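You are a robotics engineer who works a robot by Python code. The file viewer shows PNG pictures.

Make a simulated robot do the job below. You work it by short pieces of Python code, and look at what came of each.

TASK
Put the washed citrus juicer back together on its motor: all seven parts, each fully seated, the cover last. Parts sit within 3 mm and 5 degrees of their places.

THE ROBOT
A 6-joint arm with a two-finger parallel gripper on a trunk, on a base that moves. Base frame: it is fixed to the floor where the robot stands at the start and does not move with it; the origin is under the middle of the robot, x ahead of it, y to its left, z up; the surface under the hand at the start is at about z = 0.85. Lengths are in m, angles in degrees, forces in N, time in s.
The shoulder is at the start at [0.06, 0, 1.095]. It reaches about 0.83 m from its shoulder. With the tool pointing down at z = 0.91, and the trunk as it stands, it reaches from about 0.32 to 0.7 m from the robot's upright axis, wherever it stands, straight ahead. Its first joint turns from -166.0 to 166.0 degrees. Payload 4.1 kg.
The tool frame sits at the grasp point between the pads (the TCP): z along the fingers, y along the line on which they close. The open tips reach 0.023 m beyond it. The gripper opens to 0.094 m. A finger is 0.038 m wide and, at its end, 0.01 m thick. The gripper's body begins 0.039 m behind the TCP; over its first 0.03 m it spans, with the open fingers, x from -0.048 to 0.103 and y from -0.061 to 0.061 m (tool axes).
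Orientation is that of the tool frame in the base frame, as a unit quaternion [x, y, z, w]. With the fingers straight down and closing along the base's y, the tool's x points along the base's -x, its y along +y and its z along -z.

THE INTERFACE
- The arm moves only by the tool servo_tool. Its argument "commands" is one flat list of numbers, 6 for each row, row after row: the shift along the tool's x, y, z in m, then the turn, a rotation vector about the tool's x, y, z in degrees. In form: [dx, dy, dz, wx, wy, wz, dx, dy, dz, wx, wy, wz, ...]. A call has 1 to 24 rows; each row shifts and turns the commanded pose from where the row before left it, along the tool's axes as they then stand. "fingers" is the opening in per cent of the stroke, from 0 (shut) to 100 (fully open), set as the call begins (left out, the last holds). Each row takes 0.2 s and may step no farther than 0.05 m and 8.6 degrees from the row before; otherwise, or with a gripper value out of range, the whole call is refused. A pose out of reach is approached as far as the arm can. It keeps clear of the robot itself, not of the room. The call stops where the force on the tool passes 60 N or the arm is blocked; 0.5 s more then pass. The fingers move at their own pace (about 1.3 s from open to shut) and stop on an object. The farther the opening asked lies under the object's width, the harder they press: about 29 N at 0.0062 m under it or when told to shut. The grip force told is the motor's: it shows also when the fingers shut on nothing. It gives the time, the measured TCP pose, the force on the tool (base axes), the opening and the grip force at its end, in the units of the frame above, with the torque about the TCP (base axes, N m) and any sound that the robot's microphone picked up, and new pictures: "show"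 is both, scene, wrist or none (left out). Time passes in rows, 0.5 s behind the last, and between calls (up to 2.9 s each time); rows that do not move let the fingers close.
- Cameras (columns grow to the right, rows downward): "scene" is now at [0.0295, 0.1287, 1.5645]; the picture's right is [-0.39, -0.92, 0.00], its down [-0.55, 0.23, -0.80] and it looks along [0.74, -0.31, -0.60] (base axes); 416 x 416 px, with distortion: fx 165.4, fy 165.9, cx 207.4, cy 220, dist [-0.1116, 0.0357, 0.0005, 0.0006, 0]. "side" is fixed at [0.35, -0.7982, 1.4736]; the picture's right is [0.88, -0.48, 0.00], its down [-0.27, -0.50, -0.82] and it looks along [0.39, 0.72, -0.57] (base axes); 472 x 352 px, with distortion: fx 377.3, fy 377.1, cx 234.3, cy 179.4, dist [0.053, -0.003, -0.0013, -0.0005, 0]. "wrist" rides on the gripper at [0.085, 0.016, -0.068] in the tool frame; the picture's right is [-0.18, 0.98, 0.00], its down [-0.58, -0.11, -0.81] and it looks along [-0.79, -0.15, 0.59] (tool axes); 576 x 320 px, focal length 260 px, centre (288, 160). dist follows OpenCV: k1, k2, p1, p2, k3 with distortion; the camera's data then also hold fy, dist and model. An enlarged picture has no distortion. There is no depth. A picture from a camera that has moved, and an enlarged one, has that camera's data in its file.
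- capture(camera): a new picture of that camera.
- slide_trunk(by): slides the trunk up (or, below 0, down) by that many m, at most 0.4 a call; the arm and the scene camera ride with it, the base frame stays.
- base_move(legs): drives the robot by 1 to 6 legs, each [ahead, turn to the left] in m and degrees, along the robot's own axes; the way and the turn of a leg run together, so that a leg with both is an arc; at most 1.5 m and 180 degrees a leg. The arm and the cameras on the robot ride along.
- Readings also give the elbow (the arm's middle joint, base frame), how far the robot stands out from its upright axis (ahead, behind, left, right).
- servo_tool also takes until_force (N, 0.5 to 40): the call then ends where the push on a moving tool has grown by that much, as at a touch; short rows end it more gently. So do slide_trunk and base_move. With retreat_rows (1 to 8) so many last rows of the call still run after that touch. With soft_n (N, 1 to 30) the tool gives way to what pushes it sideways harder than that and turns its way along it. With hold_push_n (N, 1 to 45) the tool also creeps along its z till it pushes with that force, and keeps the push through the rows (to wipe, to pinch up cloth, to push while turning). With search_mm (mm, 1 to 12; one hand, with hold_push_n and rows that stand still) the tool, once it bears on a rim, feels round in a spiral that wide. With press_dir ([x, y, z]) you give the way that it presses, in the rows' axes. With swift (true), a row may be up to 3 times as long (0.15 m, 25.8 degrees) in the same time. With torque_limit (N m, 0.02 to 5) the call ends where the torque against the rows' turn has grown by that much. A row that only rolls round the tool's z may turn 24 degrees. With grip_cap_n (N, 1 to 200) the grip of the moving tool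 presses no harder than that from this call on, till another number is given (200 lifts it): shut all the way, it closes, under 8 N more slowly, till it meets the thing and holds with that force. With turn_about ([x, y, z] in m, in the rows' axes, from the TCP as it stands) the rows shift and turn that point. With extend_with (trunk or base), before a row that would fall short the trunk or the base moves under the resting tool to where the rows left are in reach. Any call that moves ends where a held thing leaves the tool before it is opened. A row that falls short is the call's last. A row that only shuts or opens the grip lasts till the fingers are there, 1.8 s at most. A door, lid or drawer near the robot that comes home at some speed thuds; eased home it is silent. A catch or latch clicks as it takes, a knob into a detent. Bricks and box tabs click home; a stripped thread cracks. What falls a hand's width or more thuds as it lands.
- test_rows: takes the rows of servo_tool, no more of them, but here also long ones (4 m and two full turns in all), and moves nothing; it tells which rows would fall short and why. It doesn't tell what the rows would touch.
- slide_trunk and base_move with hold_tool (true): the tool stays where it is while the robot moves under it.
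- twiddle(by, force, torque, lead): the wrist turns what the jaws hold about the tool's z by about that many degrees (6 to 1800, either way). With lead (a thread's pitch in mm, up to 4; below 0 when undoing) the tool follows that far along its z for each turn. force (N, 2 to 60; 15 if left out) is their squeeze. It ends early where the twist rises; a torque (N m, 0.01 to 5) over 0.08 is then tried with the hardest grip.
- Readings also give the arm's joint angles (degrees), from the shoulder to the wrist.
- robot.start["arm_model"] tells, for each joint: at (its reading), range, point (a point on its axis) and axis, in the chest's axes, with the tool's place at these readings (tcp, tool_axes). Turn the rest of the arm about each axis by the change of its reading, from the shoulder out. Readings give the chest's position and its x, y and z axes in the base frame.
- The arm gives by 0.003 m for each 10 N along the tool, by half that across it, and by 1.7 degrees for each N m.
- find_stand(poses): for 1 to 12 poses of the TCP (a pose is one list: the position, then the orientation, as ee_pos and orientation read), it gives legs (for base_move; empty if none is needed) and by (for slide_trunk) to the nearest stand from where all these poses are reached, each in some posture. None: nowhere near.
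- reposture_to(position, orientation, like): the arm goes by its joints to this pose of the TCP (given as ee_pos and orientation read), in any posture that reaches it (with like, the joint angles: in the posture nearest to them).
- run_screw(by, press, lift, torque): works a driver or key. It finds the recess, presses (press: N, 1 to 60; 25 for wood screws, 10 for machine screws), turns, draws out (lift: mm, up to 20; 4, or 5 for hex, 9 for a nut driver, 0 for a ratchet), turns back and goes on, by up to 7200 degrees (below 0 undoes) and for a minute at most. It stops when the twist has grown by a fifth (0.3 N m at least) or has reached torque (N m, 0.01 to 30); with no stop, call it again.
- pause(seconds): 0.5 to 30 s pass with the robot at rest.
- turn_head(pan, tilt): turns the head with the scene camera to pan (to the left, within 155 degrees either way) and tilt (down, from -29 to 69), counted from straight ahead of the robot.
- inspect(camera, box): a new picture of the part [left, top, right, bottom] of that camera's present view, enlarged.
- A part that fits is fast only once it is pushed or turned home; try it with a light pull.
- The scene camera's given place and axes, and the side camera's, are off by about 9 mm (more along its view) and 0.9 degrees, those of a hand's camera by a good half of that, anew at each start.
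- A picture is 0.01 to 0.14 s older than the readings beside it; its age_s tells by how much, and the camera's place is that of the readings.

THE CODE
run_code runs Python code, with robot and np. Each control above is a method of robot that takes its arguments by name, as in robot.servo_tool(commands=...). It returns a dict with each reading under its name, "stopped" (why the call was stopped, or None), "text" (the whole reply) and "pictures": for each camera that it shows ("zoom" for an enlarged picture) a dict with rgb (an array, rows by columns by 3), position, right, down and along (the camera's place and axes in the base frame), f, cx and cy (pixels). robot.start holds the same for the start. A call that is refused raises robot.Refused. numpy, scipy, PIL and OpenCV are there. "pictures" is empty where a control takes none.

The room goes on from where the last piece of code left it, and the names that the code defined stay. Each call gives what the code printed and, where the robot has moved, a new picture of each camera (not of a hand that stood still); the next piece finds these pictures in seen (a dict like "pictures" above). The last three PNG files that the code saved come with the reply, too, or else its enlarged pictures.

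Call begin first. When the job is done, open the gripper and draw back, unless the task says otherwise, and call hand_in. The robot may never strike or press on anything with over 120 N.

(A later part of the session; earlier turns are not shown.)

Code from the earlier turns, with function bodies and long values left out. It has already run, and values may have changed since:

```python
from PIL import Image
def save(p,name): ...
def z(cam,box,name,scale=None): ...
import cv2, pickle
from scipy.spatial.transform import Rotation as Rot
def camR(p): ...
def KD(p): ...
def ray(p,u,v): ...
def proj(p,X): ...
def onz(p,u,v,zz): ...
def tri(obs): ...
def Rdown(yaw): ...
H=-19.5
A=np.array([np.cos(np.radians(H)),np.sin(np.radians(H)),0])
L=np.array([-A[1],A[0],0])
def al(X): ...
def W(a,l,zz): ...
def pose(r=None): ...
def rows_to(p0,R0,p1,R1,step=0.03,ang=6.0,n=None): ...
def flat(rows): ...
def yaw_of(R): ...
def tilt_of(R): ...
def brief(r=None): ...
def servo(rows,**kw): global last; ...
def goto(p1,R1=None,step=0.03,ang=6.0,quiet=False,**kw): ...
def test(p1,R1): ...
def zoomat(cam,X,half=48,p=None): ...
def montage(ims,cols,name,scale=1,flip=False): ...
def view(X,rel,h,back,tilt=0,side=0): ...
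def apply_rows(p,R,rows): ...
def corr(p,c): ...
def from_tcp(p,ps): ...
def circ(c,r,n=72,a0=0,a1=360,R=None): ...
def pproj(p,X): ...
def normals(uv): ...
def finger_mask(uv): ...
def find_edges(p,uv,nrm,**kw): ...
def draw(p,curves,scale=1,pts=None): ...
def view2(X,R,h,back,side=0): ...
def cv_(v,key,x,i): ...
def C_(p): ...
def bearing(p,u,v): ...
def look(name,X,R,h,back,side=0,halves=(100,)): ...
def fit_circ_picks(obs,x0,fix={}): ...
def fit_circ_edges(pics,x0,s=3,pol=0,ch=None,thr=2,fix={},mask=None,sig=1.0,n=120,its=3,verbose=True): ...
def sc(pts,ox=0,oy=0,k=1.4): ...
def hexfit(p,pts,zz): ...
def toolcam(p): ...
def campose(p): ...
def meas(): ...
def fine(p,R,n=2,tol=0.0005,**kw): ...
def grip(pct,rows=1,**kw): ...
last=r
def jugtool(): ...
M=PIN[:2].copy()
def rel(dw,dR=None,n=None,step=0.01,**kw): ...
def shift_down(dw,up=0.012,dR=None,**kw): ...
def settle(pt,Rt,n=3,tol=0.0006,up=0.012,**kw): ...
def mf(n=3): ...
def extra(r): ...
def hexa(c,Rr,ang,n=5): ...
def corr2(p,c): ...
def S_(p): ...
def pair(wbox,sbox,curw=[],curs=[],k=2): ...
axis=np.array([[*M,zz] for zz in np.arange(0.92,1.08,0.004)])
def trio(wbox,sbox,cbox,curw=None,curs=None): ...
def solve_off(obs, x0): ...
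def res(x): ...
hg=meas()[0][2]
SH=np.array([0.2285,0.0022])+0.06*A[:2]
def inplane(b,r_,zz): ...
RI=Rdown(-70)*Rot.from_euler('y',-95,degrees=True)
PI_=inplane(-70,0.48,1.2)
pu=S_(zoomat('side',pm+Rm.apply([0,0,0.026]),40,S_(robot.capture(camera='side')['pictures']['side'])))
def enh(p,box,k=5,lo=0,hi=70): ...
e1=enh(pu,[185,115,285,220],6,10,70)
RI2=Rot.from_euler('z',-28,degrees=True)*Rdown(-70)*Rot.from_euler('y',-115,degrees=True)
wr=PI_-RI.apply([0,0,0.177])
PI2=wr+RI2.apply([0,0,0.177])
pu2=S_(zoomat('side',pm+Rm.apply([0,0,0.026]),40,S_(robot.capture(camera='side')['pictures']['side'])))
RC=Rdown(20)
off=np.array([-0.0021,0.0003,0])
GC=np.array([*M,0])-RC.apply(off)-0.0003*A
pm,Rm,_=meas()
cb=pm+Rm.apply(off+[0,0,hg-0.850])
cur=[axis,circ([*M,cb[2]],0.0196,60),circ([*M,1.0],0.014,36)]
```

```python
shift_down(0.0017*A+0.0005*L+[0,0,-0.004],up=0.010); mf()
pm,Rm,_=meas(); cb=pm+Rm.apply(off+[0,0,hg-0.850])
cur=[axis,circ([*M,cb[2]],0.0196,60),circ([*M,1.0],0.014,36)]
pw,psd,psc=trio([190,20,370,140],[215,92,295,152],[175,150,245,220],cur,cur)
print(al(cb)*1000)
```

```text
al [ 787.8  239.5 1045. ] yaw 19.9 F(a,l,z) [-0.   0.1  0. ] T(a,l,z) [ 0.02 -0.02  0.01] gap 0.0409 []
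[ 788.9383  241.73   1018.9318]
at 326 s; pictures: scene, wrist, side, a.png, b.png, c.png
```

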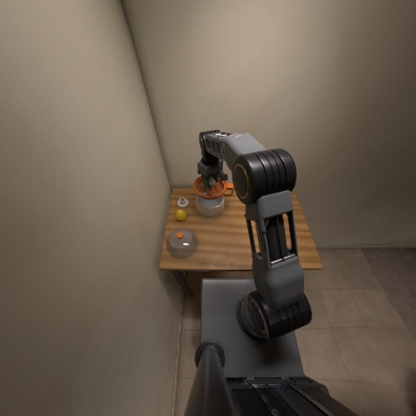

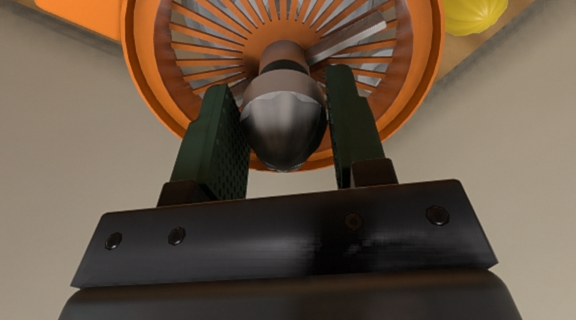

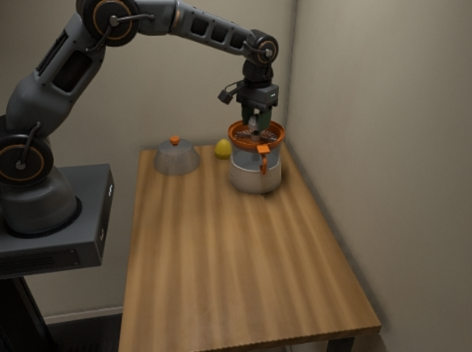

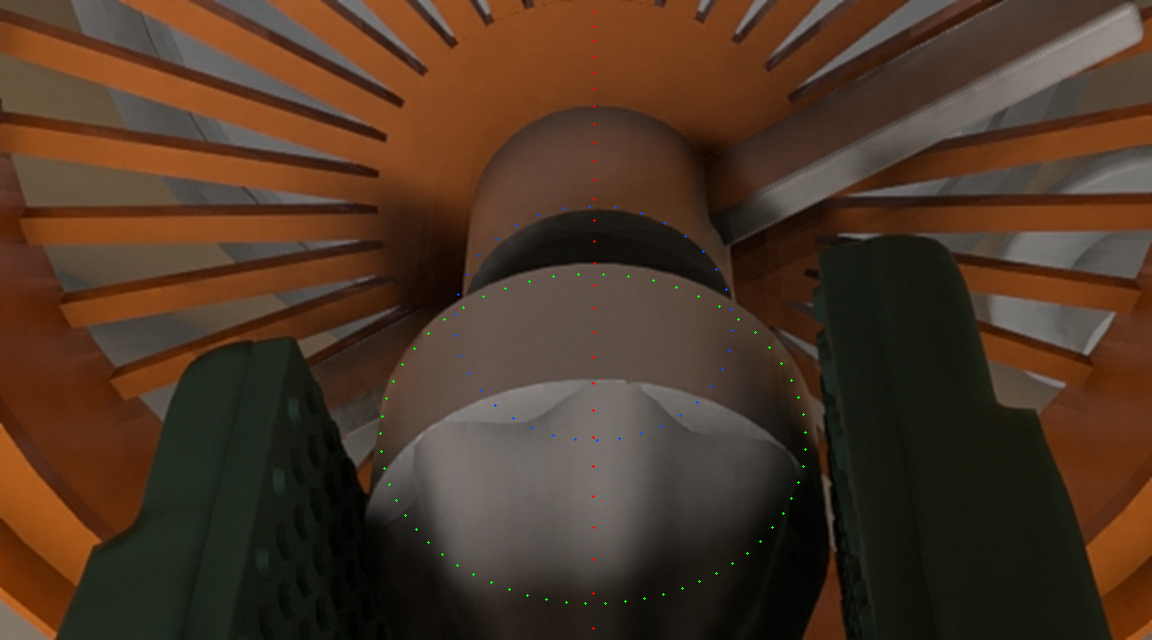

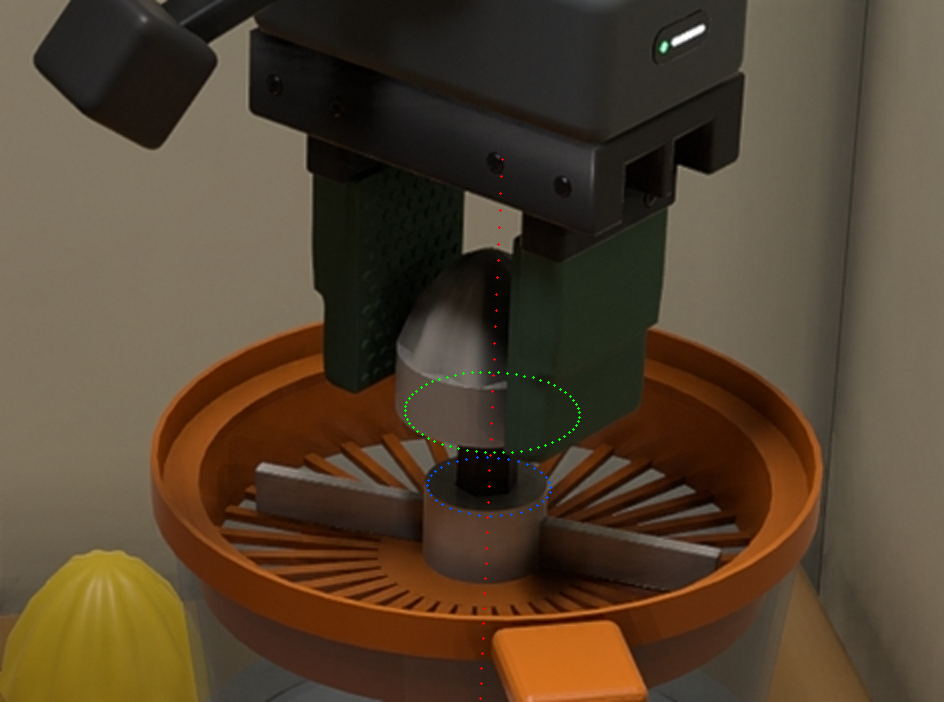

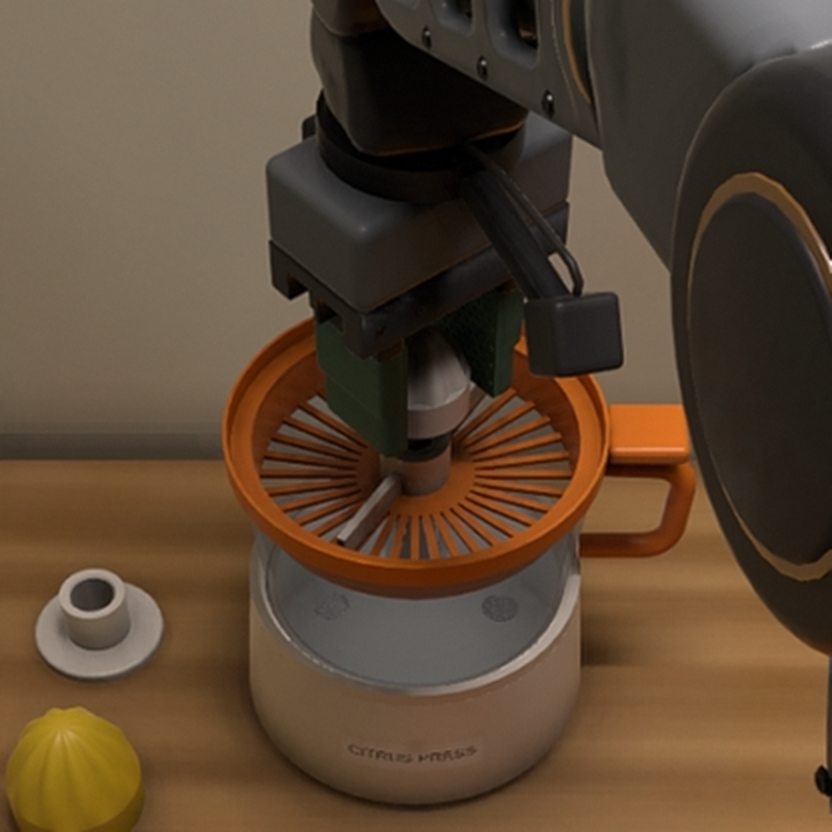

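```python
rel(0.0004*A+0.0006*L+[0,0,-0.002],n=2)
rel([0,0,-0.021],step=0.001,until_force=3); print(extra(last)); mf()
pm,Rm,_=meas(); cb=pm+Rm.apply(off+[0,0,hg-0.850])
cur=[axis,circ([*M,cb[2]],0.0196,60),circ([*M,1.0],0.014,36)]
pw,psd,psc=trio([190,20,370,140],[215,92,295,152],[175,150,245,220],cur,cur)
print(al(cb)*1000)
```

```text
['heard: snap', "stopped in row 19: the force on the tool changed by as much as was asked; the commanded pose now lies on the row's line, as far along as the tool got"]
  al [ 789.5  242.8 1026.1] yaw 19.8 F(a,l,z) [-0.1 -1.6  2.3] T(a,l,z) [-0.13 -0.02 -0.01] gap 0.0409 []
[790.0569 243.5706 999.9549]
at 332 s; pictures: scene, wrist, side, a.png, b.png, c.png
```

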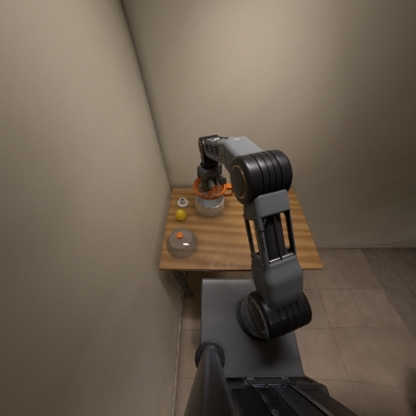

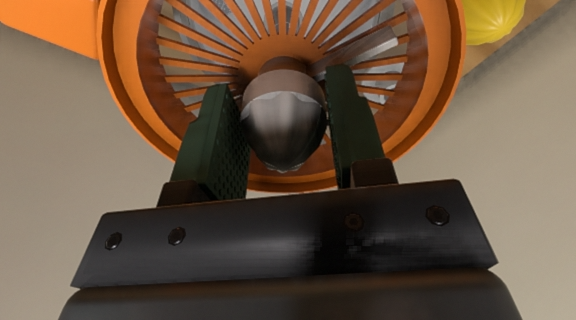

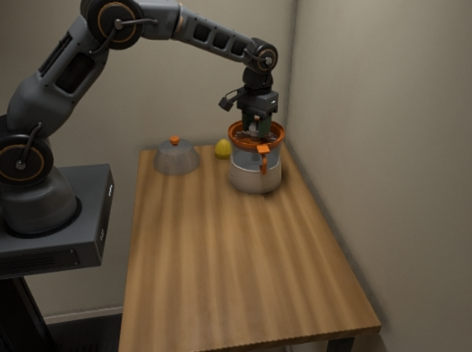

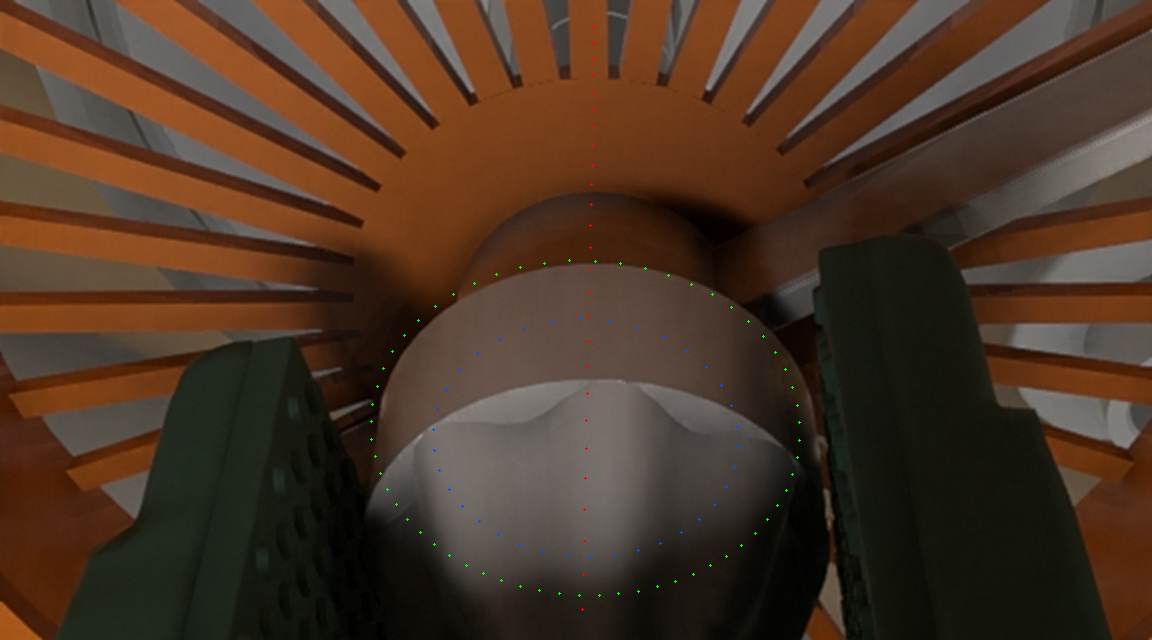

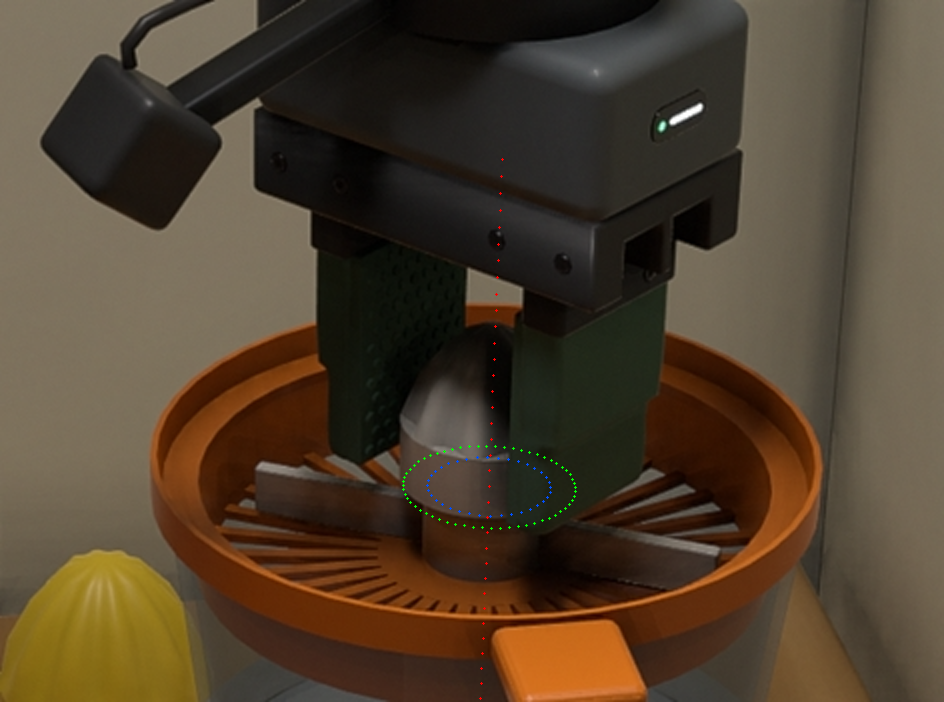

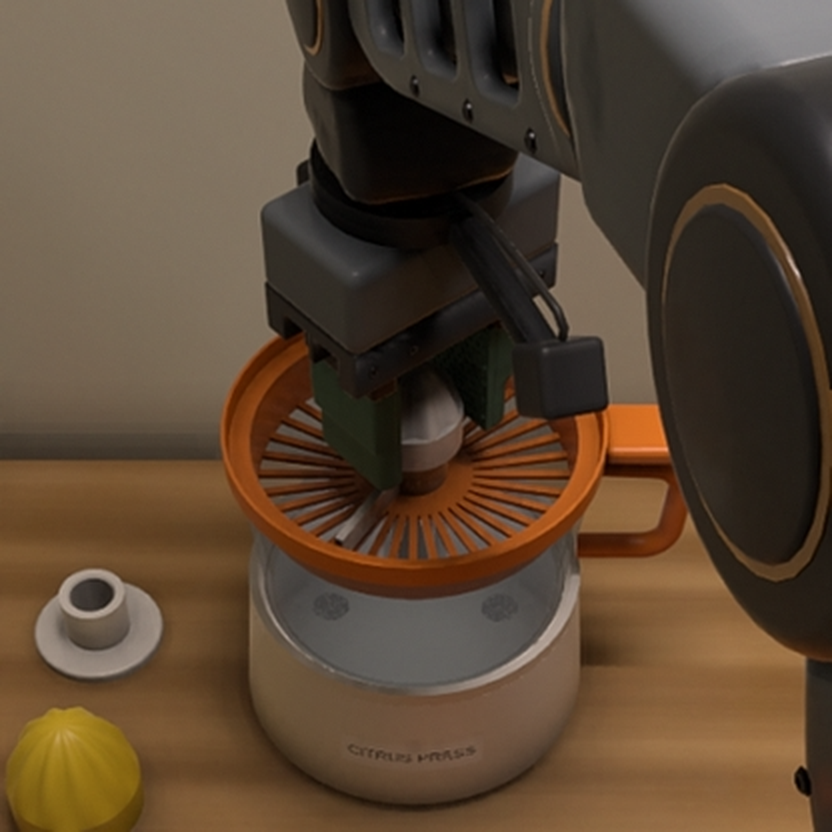

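```python
rel(-0.0010*L,n=1); print(extra(last)); mf()
for i in range(3):
    rel([0,0,-0.0007],n=1); e=extra(last)
    if e: print(e)
    F=mf()
    if F[2]>6: break
psd=S_(z("side",[215,92,295,152],'b.png',2))
```

```text
[]
  al [ 790.1  241.1 1026.9] yaw 19.9 F(a,l,z) [-0.1  0.   0.3] T(a,l,z) [0.03 0.01 0.  ] gap 0.0409 []
  al [ 788.4  242.3 1027.7] yaw 19.9 F(a,l,z) [0.1 1.  2.7] T(a,l,z) [ 0.1  -0.01 -0.01] gap 0.0409 []
  al [ 788.4  242.4 1027.7] yaw 19.8 F(a,l,z) [-0.3  0.7  3.6] T(a,l,z) [ 0.03  0.   -0.01] gap 0.0409 []
  al [ 788.3  242.  1027.7] yaw 19.8 F(a,l,z) [0.2 1.  4.4] T(a,l,z) [ 0.13 -0.03 -0.03] gap 0.0409 []
at 336 s; pictures: scene, wrist, side, b.png
```

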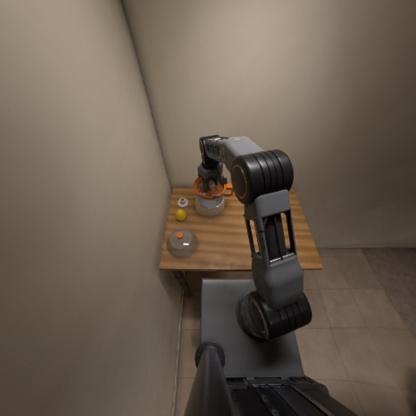

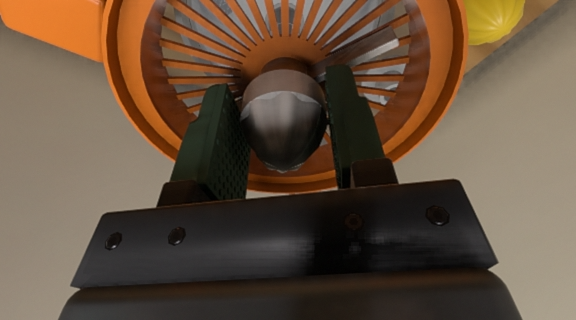

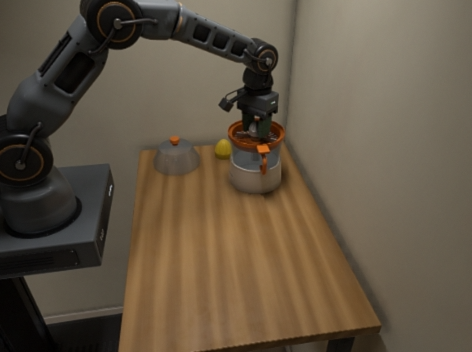

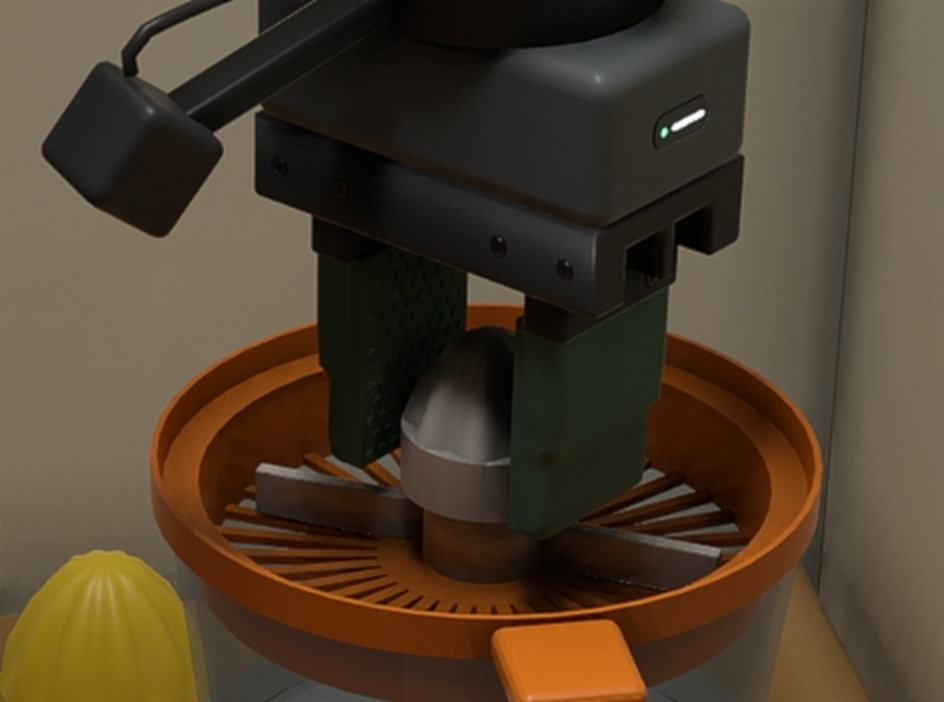

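```python
rel([0,0,0.0012],n=1); mf()
grip(70,rows=2)
rel([0,0,0.07],step=0.012); brief()
YCC=np.array([0.8110,0.1274]); RY=Rdown(H+20)
goto([0.80,0.06,1.10],RY,fingers=88,quiet=True)
psd=S_(robot.inspect(camera='side',box=[215,100,295,160])['pictures']['zoom'])
Image.fromarray(draw(psd,[circ([*M,1.0],0.0196,60),circ([*M,1.0414],0.001,6)],2)).save('b.png')
goto([*YCC,1.03]+RY.apply([0.04,0,0]),RY,step=0.015,until_force=5)
servo([[0]*6]*2)
f=C_(robot.capture(camera='wrist')['pictures']['wrist'])
zz=C_(zoomat('wrist',[*YCC,0.875],80,f))
montage([draw(zz,[circ([*YCC,0.868],0.029,48),circ([*YCC,0.850],0.029,48),circ([*YCC,0.9075],0.001,6)],2)],1,'a.png')
print(al([*YCC,0]))
```

```text
al [ 790.1  239.6 1028. ] yaw 19.8 F(a,l,z) [0.1 1.4 3.4] T(a,l,z) [ 0.1  -0.05 -0.01] gap 0.0409 []
p [ 0.8242 -0.0372  1.0243] yaw 19.81 tilt [-0.13  0.09] F [-0.4, -0.5, -0.2] T [-0.01, -0.01, 0.04] gap 0.0663 gf 0.1 stop None []
p [ 0.8233 -0.0363  1.0955] yaw 19.81 tilt [-0.13  0.09] F [0.1, -0.2, -1.3] T [-0.01, 0.0, 0.01] gap 0.0663 gf 0.1 stop None []
p [0.7706 0.1242 1.0324] yaw 0.57 tilt [-0.12  0.23] F [0.5, 0.6, -0.2] T [0.02, -0.02, -0.02] gap 0.0832 gf 0.0 stop None []
[0.722  0.3908 0.    ]
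at 346 s; pictures: scene, wrist, side, b.png, a.png
```

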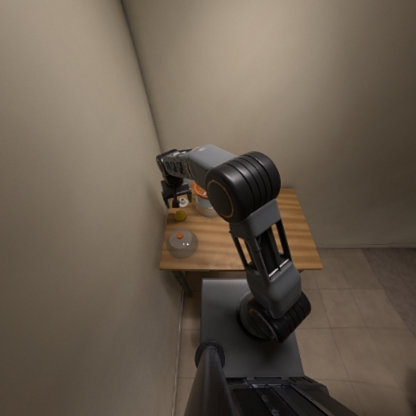

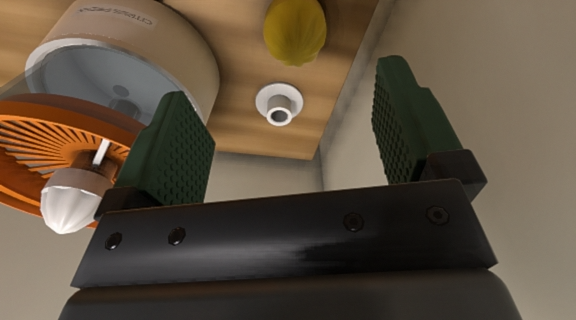

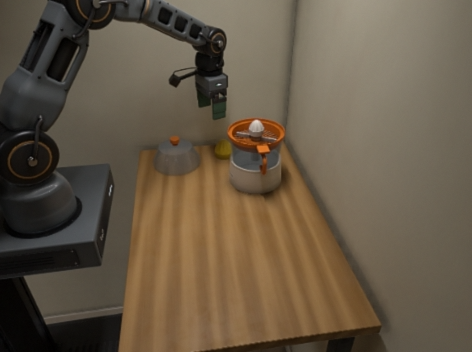

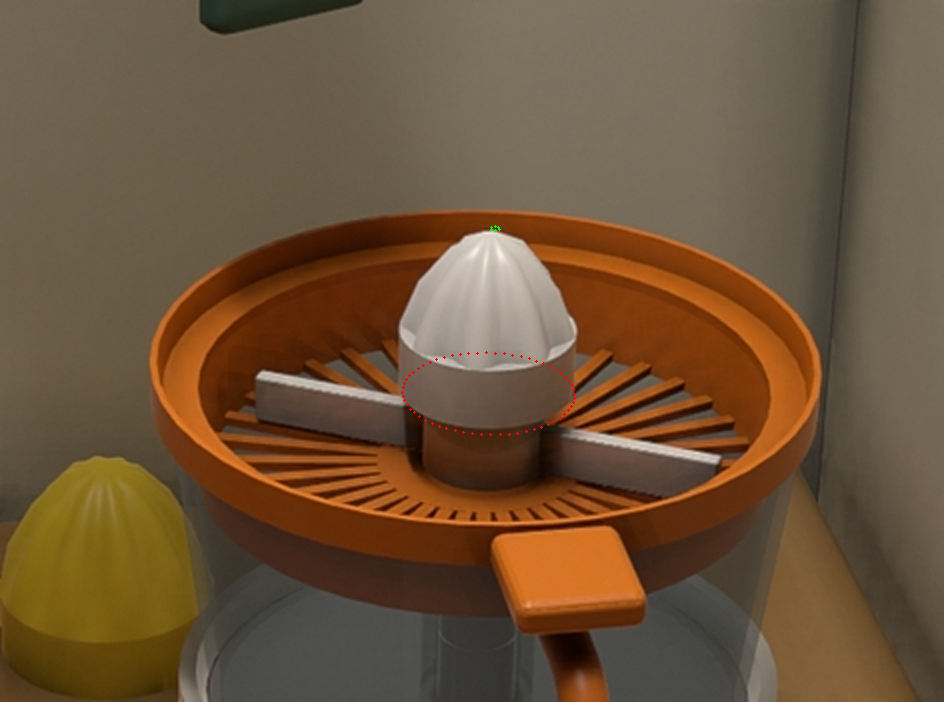

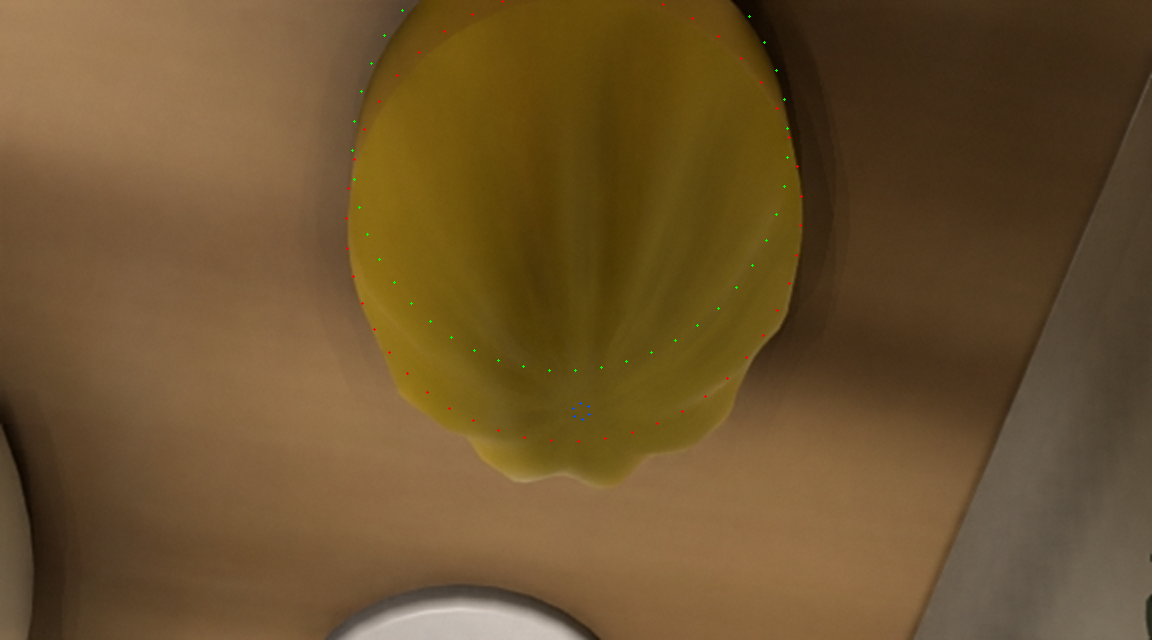

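```python
YCC=np.array([0.8114,0.1276]); RY=Rdown(H+50)
goto([*YCC,1.02],RY,step=0.012,ang=5,until_force=5,fingers=84)
goto([*YCC,0.96],RY,step=0.008,until_force=4)
f=settle([*YCC,0.935],RY,n=1,until_force=4)
pm=meas()[0]
rel([0,0,0.8775-pm[2]],step=0.005,until_force=4); print(extra(last)); brief()
h=meas()[0][2]
pt=toolcam(robot.inspect(camera='wrist',box=[160,30,400,195])['pictures']['zoom'])
montage([draw(pt,[circ([0,0,h-0.866],0.029,48),circ([0,0,h-0.850],0.029,48),circ([0,0,h-0.9075],0.001,6)],2)],1,'a.png')
z("side",[170,70,300,180],'b.png',2)
```

```text
p [0.8124 0.1295 1.02  ] yaw 30.38 tilt [ 0.28 -0.16] F [0.1, -0.1, -0.3] T [0.02, -0.01, 0.0] gap 0.079 gf 0.0 stop None []
p [0.8116 0.1273 0.9618] yaw 30.38 tilt [ 0.14 -0.08] F [0.2, -0.5, -0.7] T [-0.01, 0.0, 0.0] gap 0.079 gf 0.1 stop None []
 settle err al [ 0.5  1.  25.4] deg [-0.12 -0.14 -0.05]
 settle err al [-0.5 -1.2 -1. ] deg [-0.17 -0.13 -0.11]
[]
p [0.8109 0.1261 0.8768] yaw 30.38 tilt [ 0.14 -0.08] F [1.1, 0.8, 0.5] T [0.02, 0.01, -0.02] gap 0.079 gf 0.0 stop None []
at 356 s; pictures: scene, wrist, side, a.png, b.png
```

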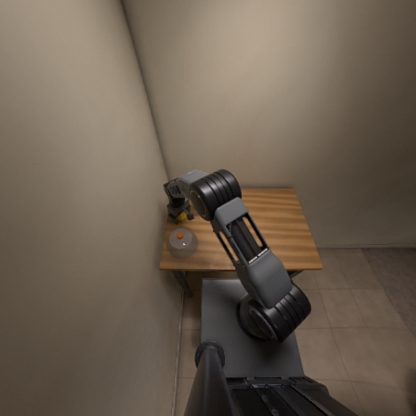

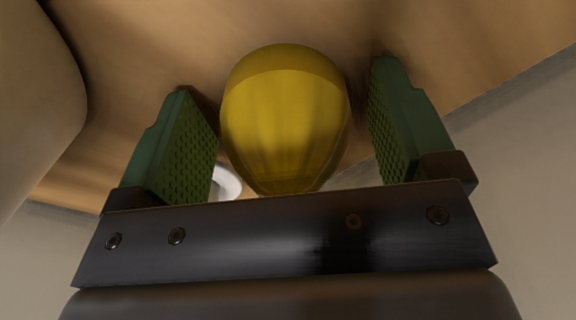

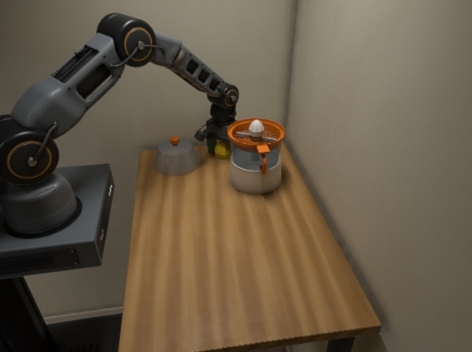

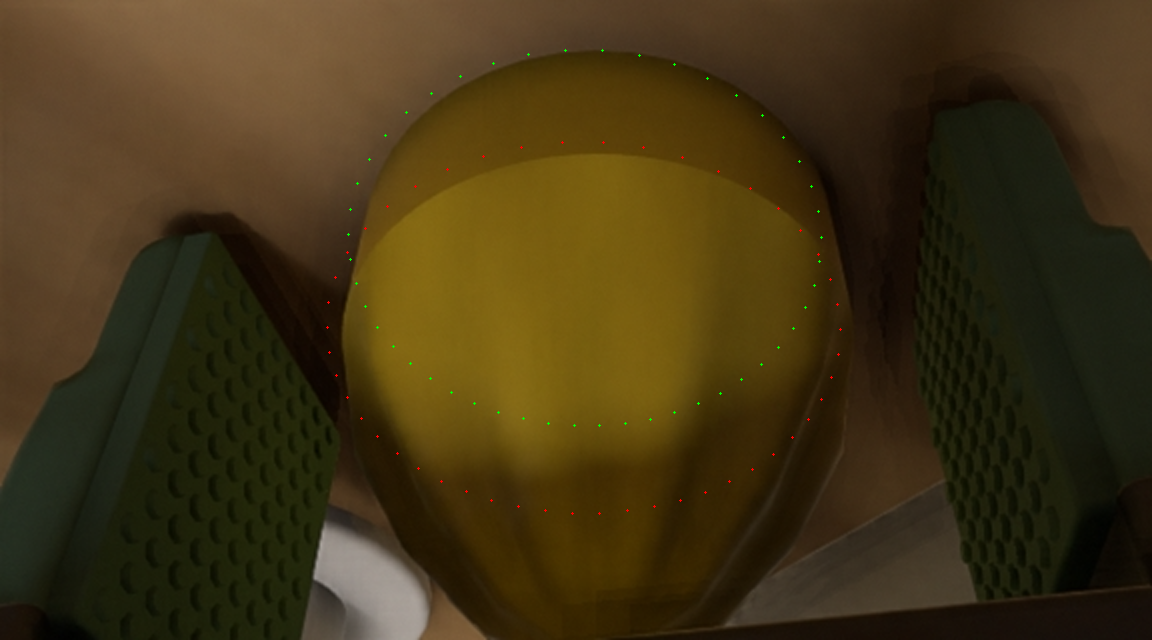

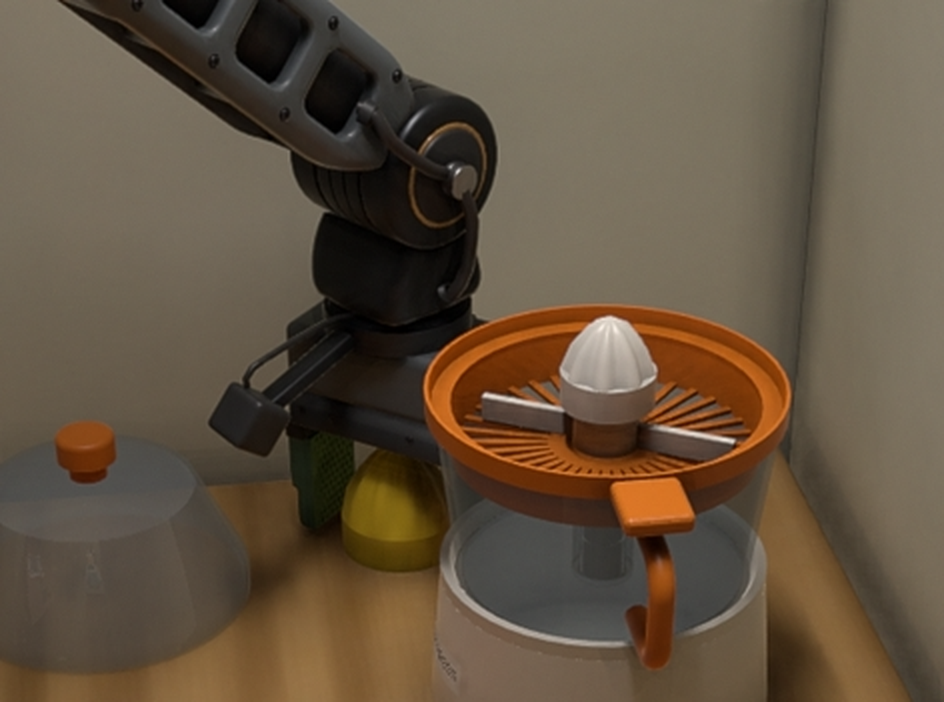

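```python
servo([[0,0.001,0,0,0,0],[0]*6],until_force=4)
grip(0,rows=1,grip_cap_n=22); mf()
hy=meas()[0][2]; print('hy',hy)
pt0=toolcam(robot.inspect(camera='wrist',box=[160,30,400,195])['pictures']['zoom'])
rel([0,0,0.02],step=0.005); mf()
rel([0,0,0.11],step=0.012,until_force=5); brief()
goto([0.78,0.09,1.11],RY,step=0.02)
pt=toolcam(robot.inspect(camera='wrist',box=[160,30,400,195])['pictures']['zoom'])
cur=[circ([0,0,hy-0.868],0.029,48),circ([0,0,hy-0.850],0.029,48)]
montage([draw(pt0,cur,1.5),draw(pt,cur,1.5)],2,'a.png')
```

```text
p [0.8085 0.1277 0.8782] yaw 30.85 tilt [-0.25  0.05] F [0.1, -0.1, -0.1] T [0.01, -0.02, -0.05] gap 0.0589 gf 20.3 stop None []
  al [719.5 390.3 878.2] yaw 30.9 F(a,l,z) [ 0.2 -0.3  0.1] T(a,l,z) [ 0.03  0.03 -0.01] gap 0.0588 []
hy 0.8780206961958217
  al [719.8 389.7 898.1] yaw 30.9 F(a,l,z) [ 0.3  0.  -0.2] T(a,l,z) [-0.04 -0.    0.01] gap 0.0588 []
p [0.8108 0.1253 1.0065] yaw 30.85 tilt [-0.25  0.05] F [0.2, -0.4, 0.7] T [0.01, 0.01, -0.02] gap 0.0588 gf 19.4 stop None []
p [0.7776 0.0912 1.1116] yaw 30.27 tilt [0.08 0.14] F [-0.4, 0.6, -1.1] T [0.04, -0.03, 0.02] gap 0.0588 gf 20.0 stop None []
at 367 s; pictures: scene, wrist, side, a.png
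```

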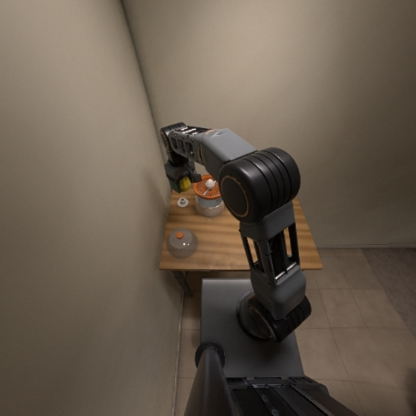

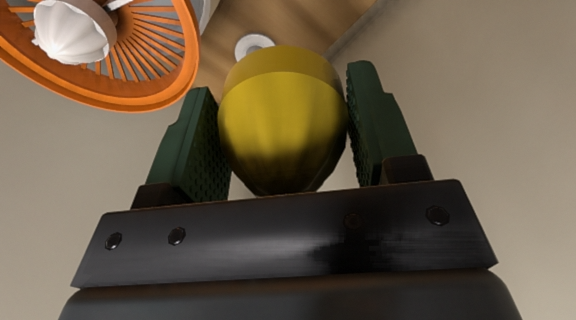

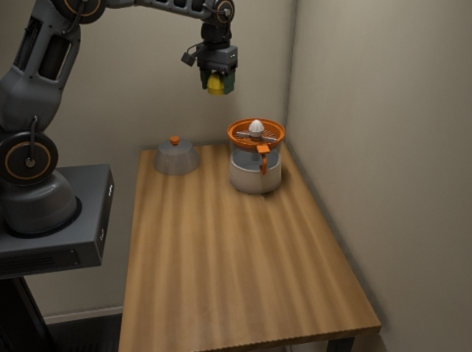

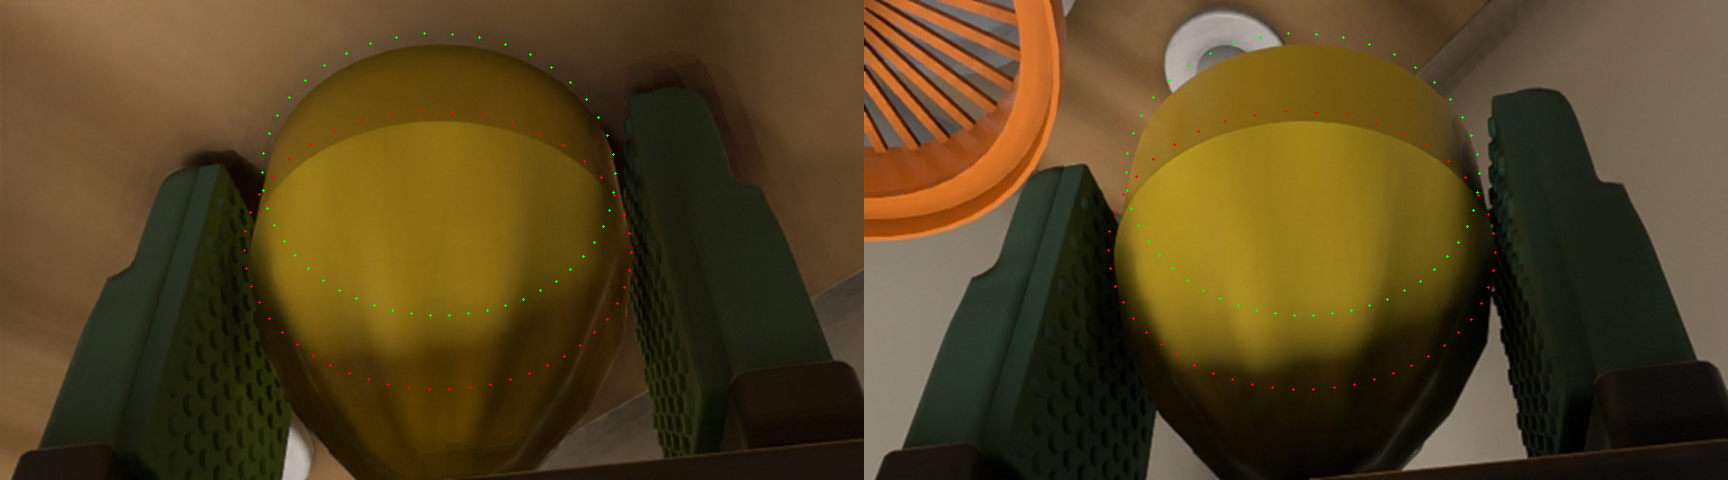

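```python
goto([0.68,-0.05,1.15],Rdown(-10),step=0.025,quiet=True)
goto(inplane(-70,0.40,1.15),Rdown(-70),step=0.025)
goto(PI_,RI,step=0.02,ang=5,quiet=True); print(last['joint angles'])
pm,Rm,_=meas()
py1=S_(zoomat('side',pm+Rm.apply([0,0,0.028]),50,S_(robot.capture(camera='side')['pictures']['side'])))
goto(PI2,RI2,step=0.015,ang=4)
pm,Rm,_=meas()
py2=S_(zoomat('side',pm+Rm.apply([0,0,0.028]),56,S_(robot.capture(camera='side')['pictures']['side'])))
montage([enh(py1,[0,0,472,352],2,0,150)],1,'a.png'); montage([enh(py2,[0,0,472,352],2,0,150)],1,'b.png')
```

```text
p [ 0.4195 -0.3928  1.152 ] yaw -70.37 tilt [-0.13 -0.19] F [1.2, -0.2, 0.3] T [0.0, 0.01, 0.01] gap 0.0588 gf 19.6 stop None []
[50.4, 1.7, 0.0, 134.9, -0.5, -51.5, 0.2]
p [ 0.3657 -0.4638  1.2588] yaw 81.45 tilt [ -7.28 -51.41] F [0.2, 0.4, 0.4] T [-0.04, -0.03, -0.01] gap 0.0588 gf 19.9 stop None []
at 380 s; pictures: scene, wrist, side, a.png, b.png
```

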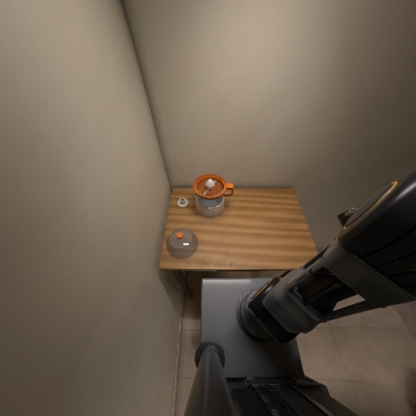

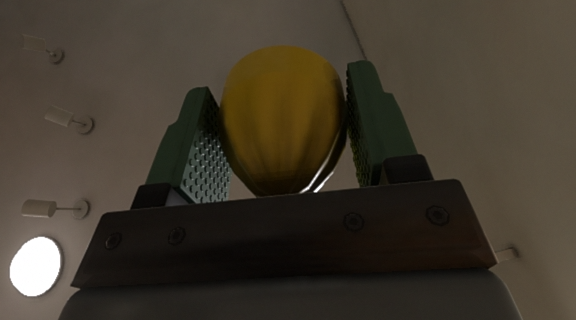

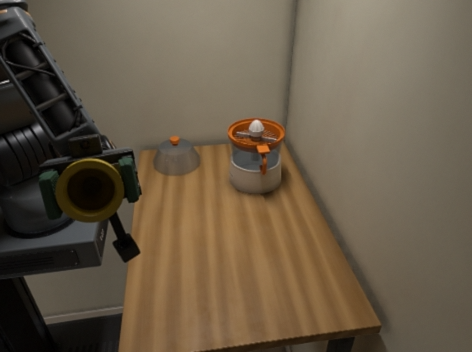

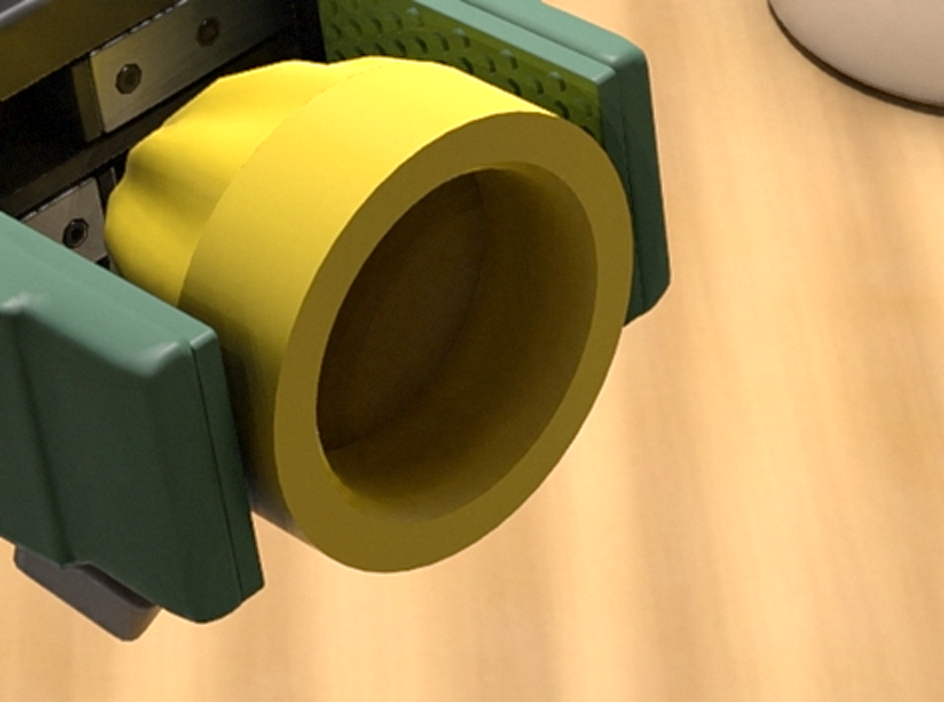

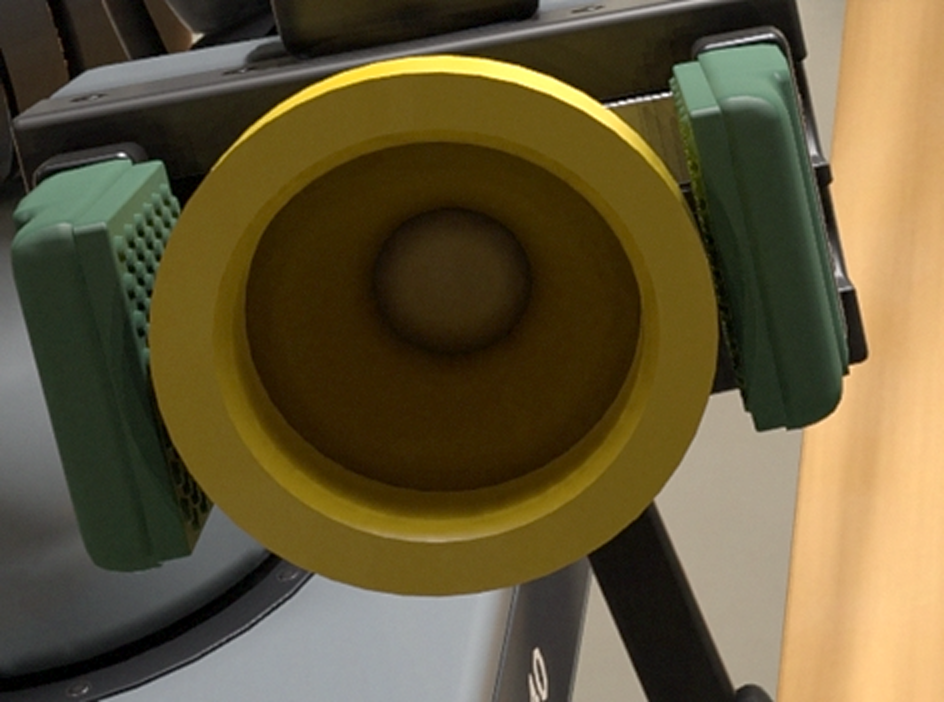

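```python
goto(PI_,RI,step=0.015,ang=4,quiet=True)
goto(inplane(-70,0.40,1.15),Rdown(-70),step=0.02,ang=5); print(last['joint angles'])
RC=Rdown(20)
off=np.array([-0.0015,0.0001,0])
GC=np.array([*M,0])-RC.apply(off)
goto([GC[0],GC[1],1.125],RC,step=0.025)
f=settle([GC[0],GC[1],1.075],RC,n=2)
def chk():
    pm,Rm,_=meas(); cb=pm+Rm.apply(off+[0,0,hy-0.850])
    cur=[axis,circ([*M,cb[2]],0.029,60),circ([*M,1.001],0.0196,36)]
    print(al(cb)*1000)
    return trio([170,0,400,130],[215,86,295,146],[175,145,245,215],cur,cur)
pw,psd,psc=chk()
```

```text
p [ 0.421  -0.3922  1.1507] yaw -70.21 tilt [ 0.12 -0.23] F [-0.6, 0.5, -0.6] T [-0.01, 0.02, 0.0] gap 0.0588 gf 19.5 stop None []
[50.6, 5.9, 0.0, 103.0, 0.0, 70.8, -0.1]
p [ 0.8196 -0.0377  1.1211] yaw 20.15 tilt [0. 0.] F [0.5, -0.2, -0.2] T [-0.04, 0.0, 0.01] gap 0.0588 gf 20.2 stop None []
 settle err al [-3.8 -2.  46.5] deg [0.01 0.   0.03]
 settle err al [4.3 0.9 3.5] deg [-0.07  0.04  0.01]
 settle err al [-2.1  1.2 -1. ] deg [-0.04  0.05  0.02]
[ 788.2885  243.6435 1045.9764]
at 395 s; pictures: scene, wrist, side, a.png, b.png, c.png
```

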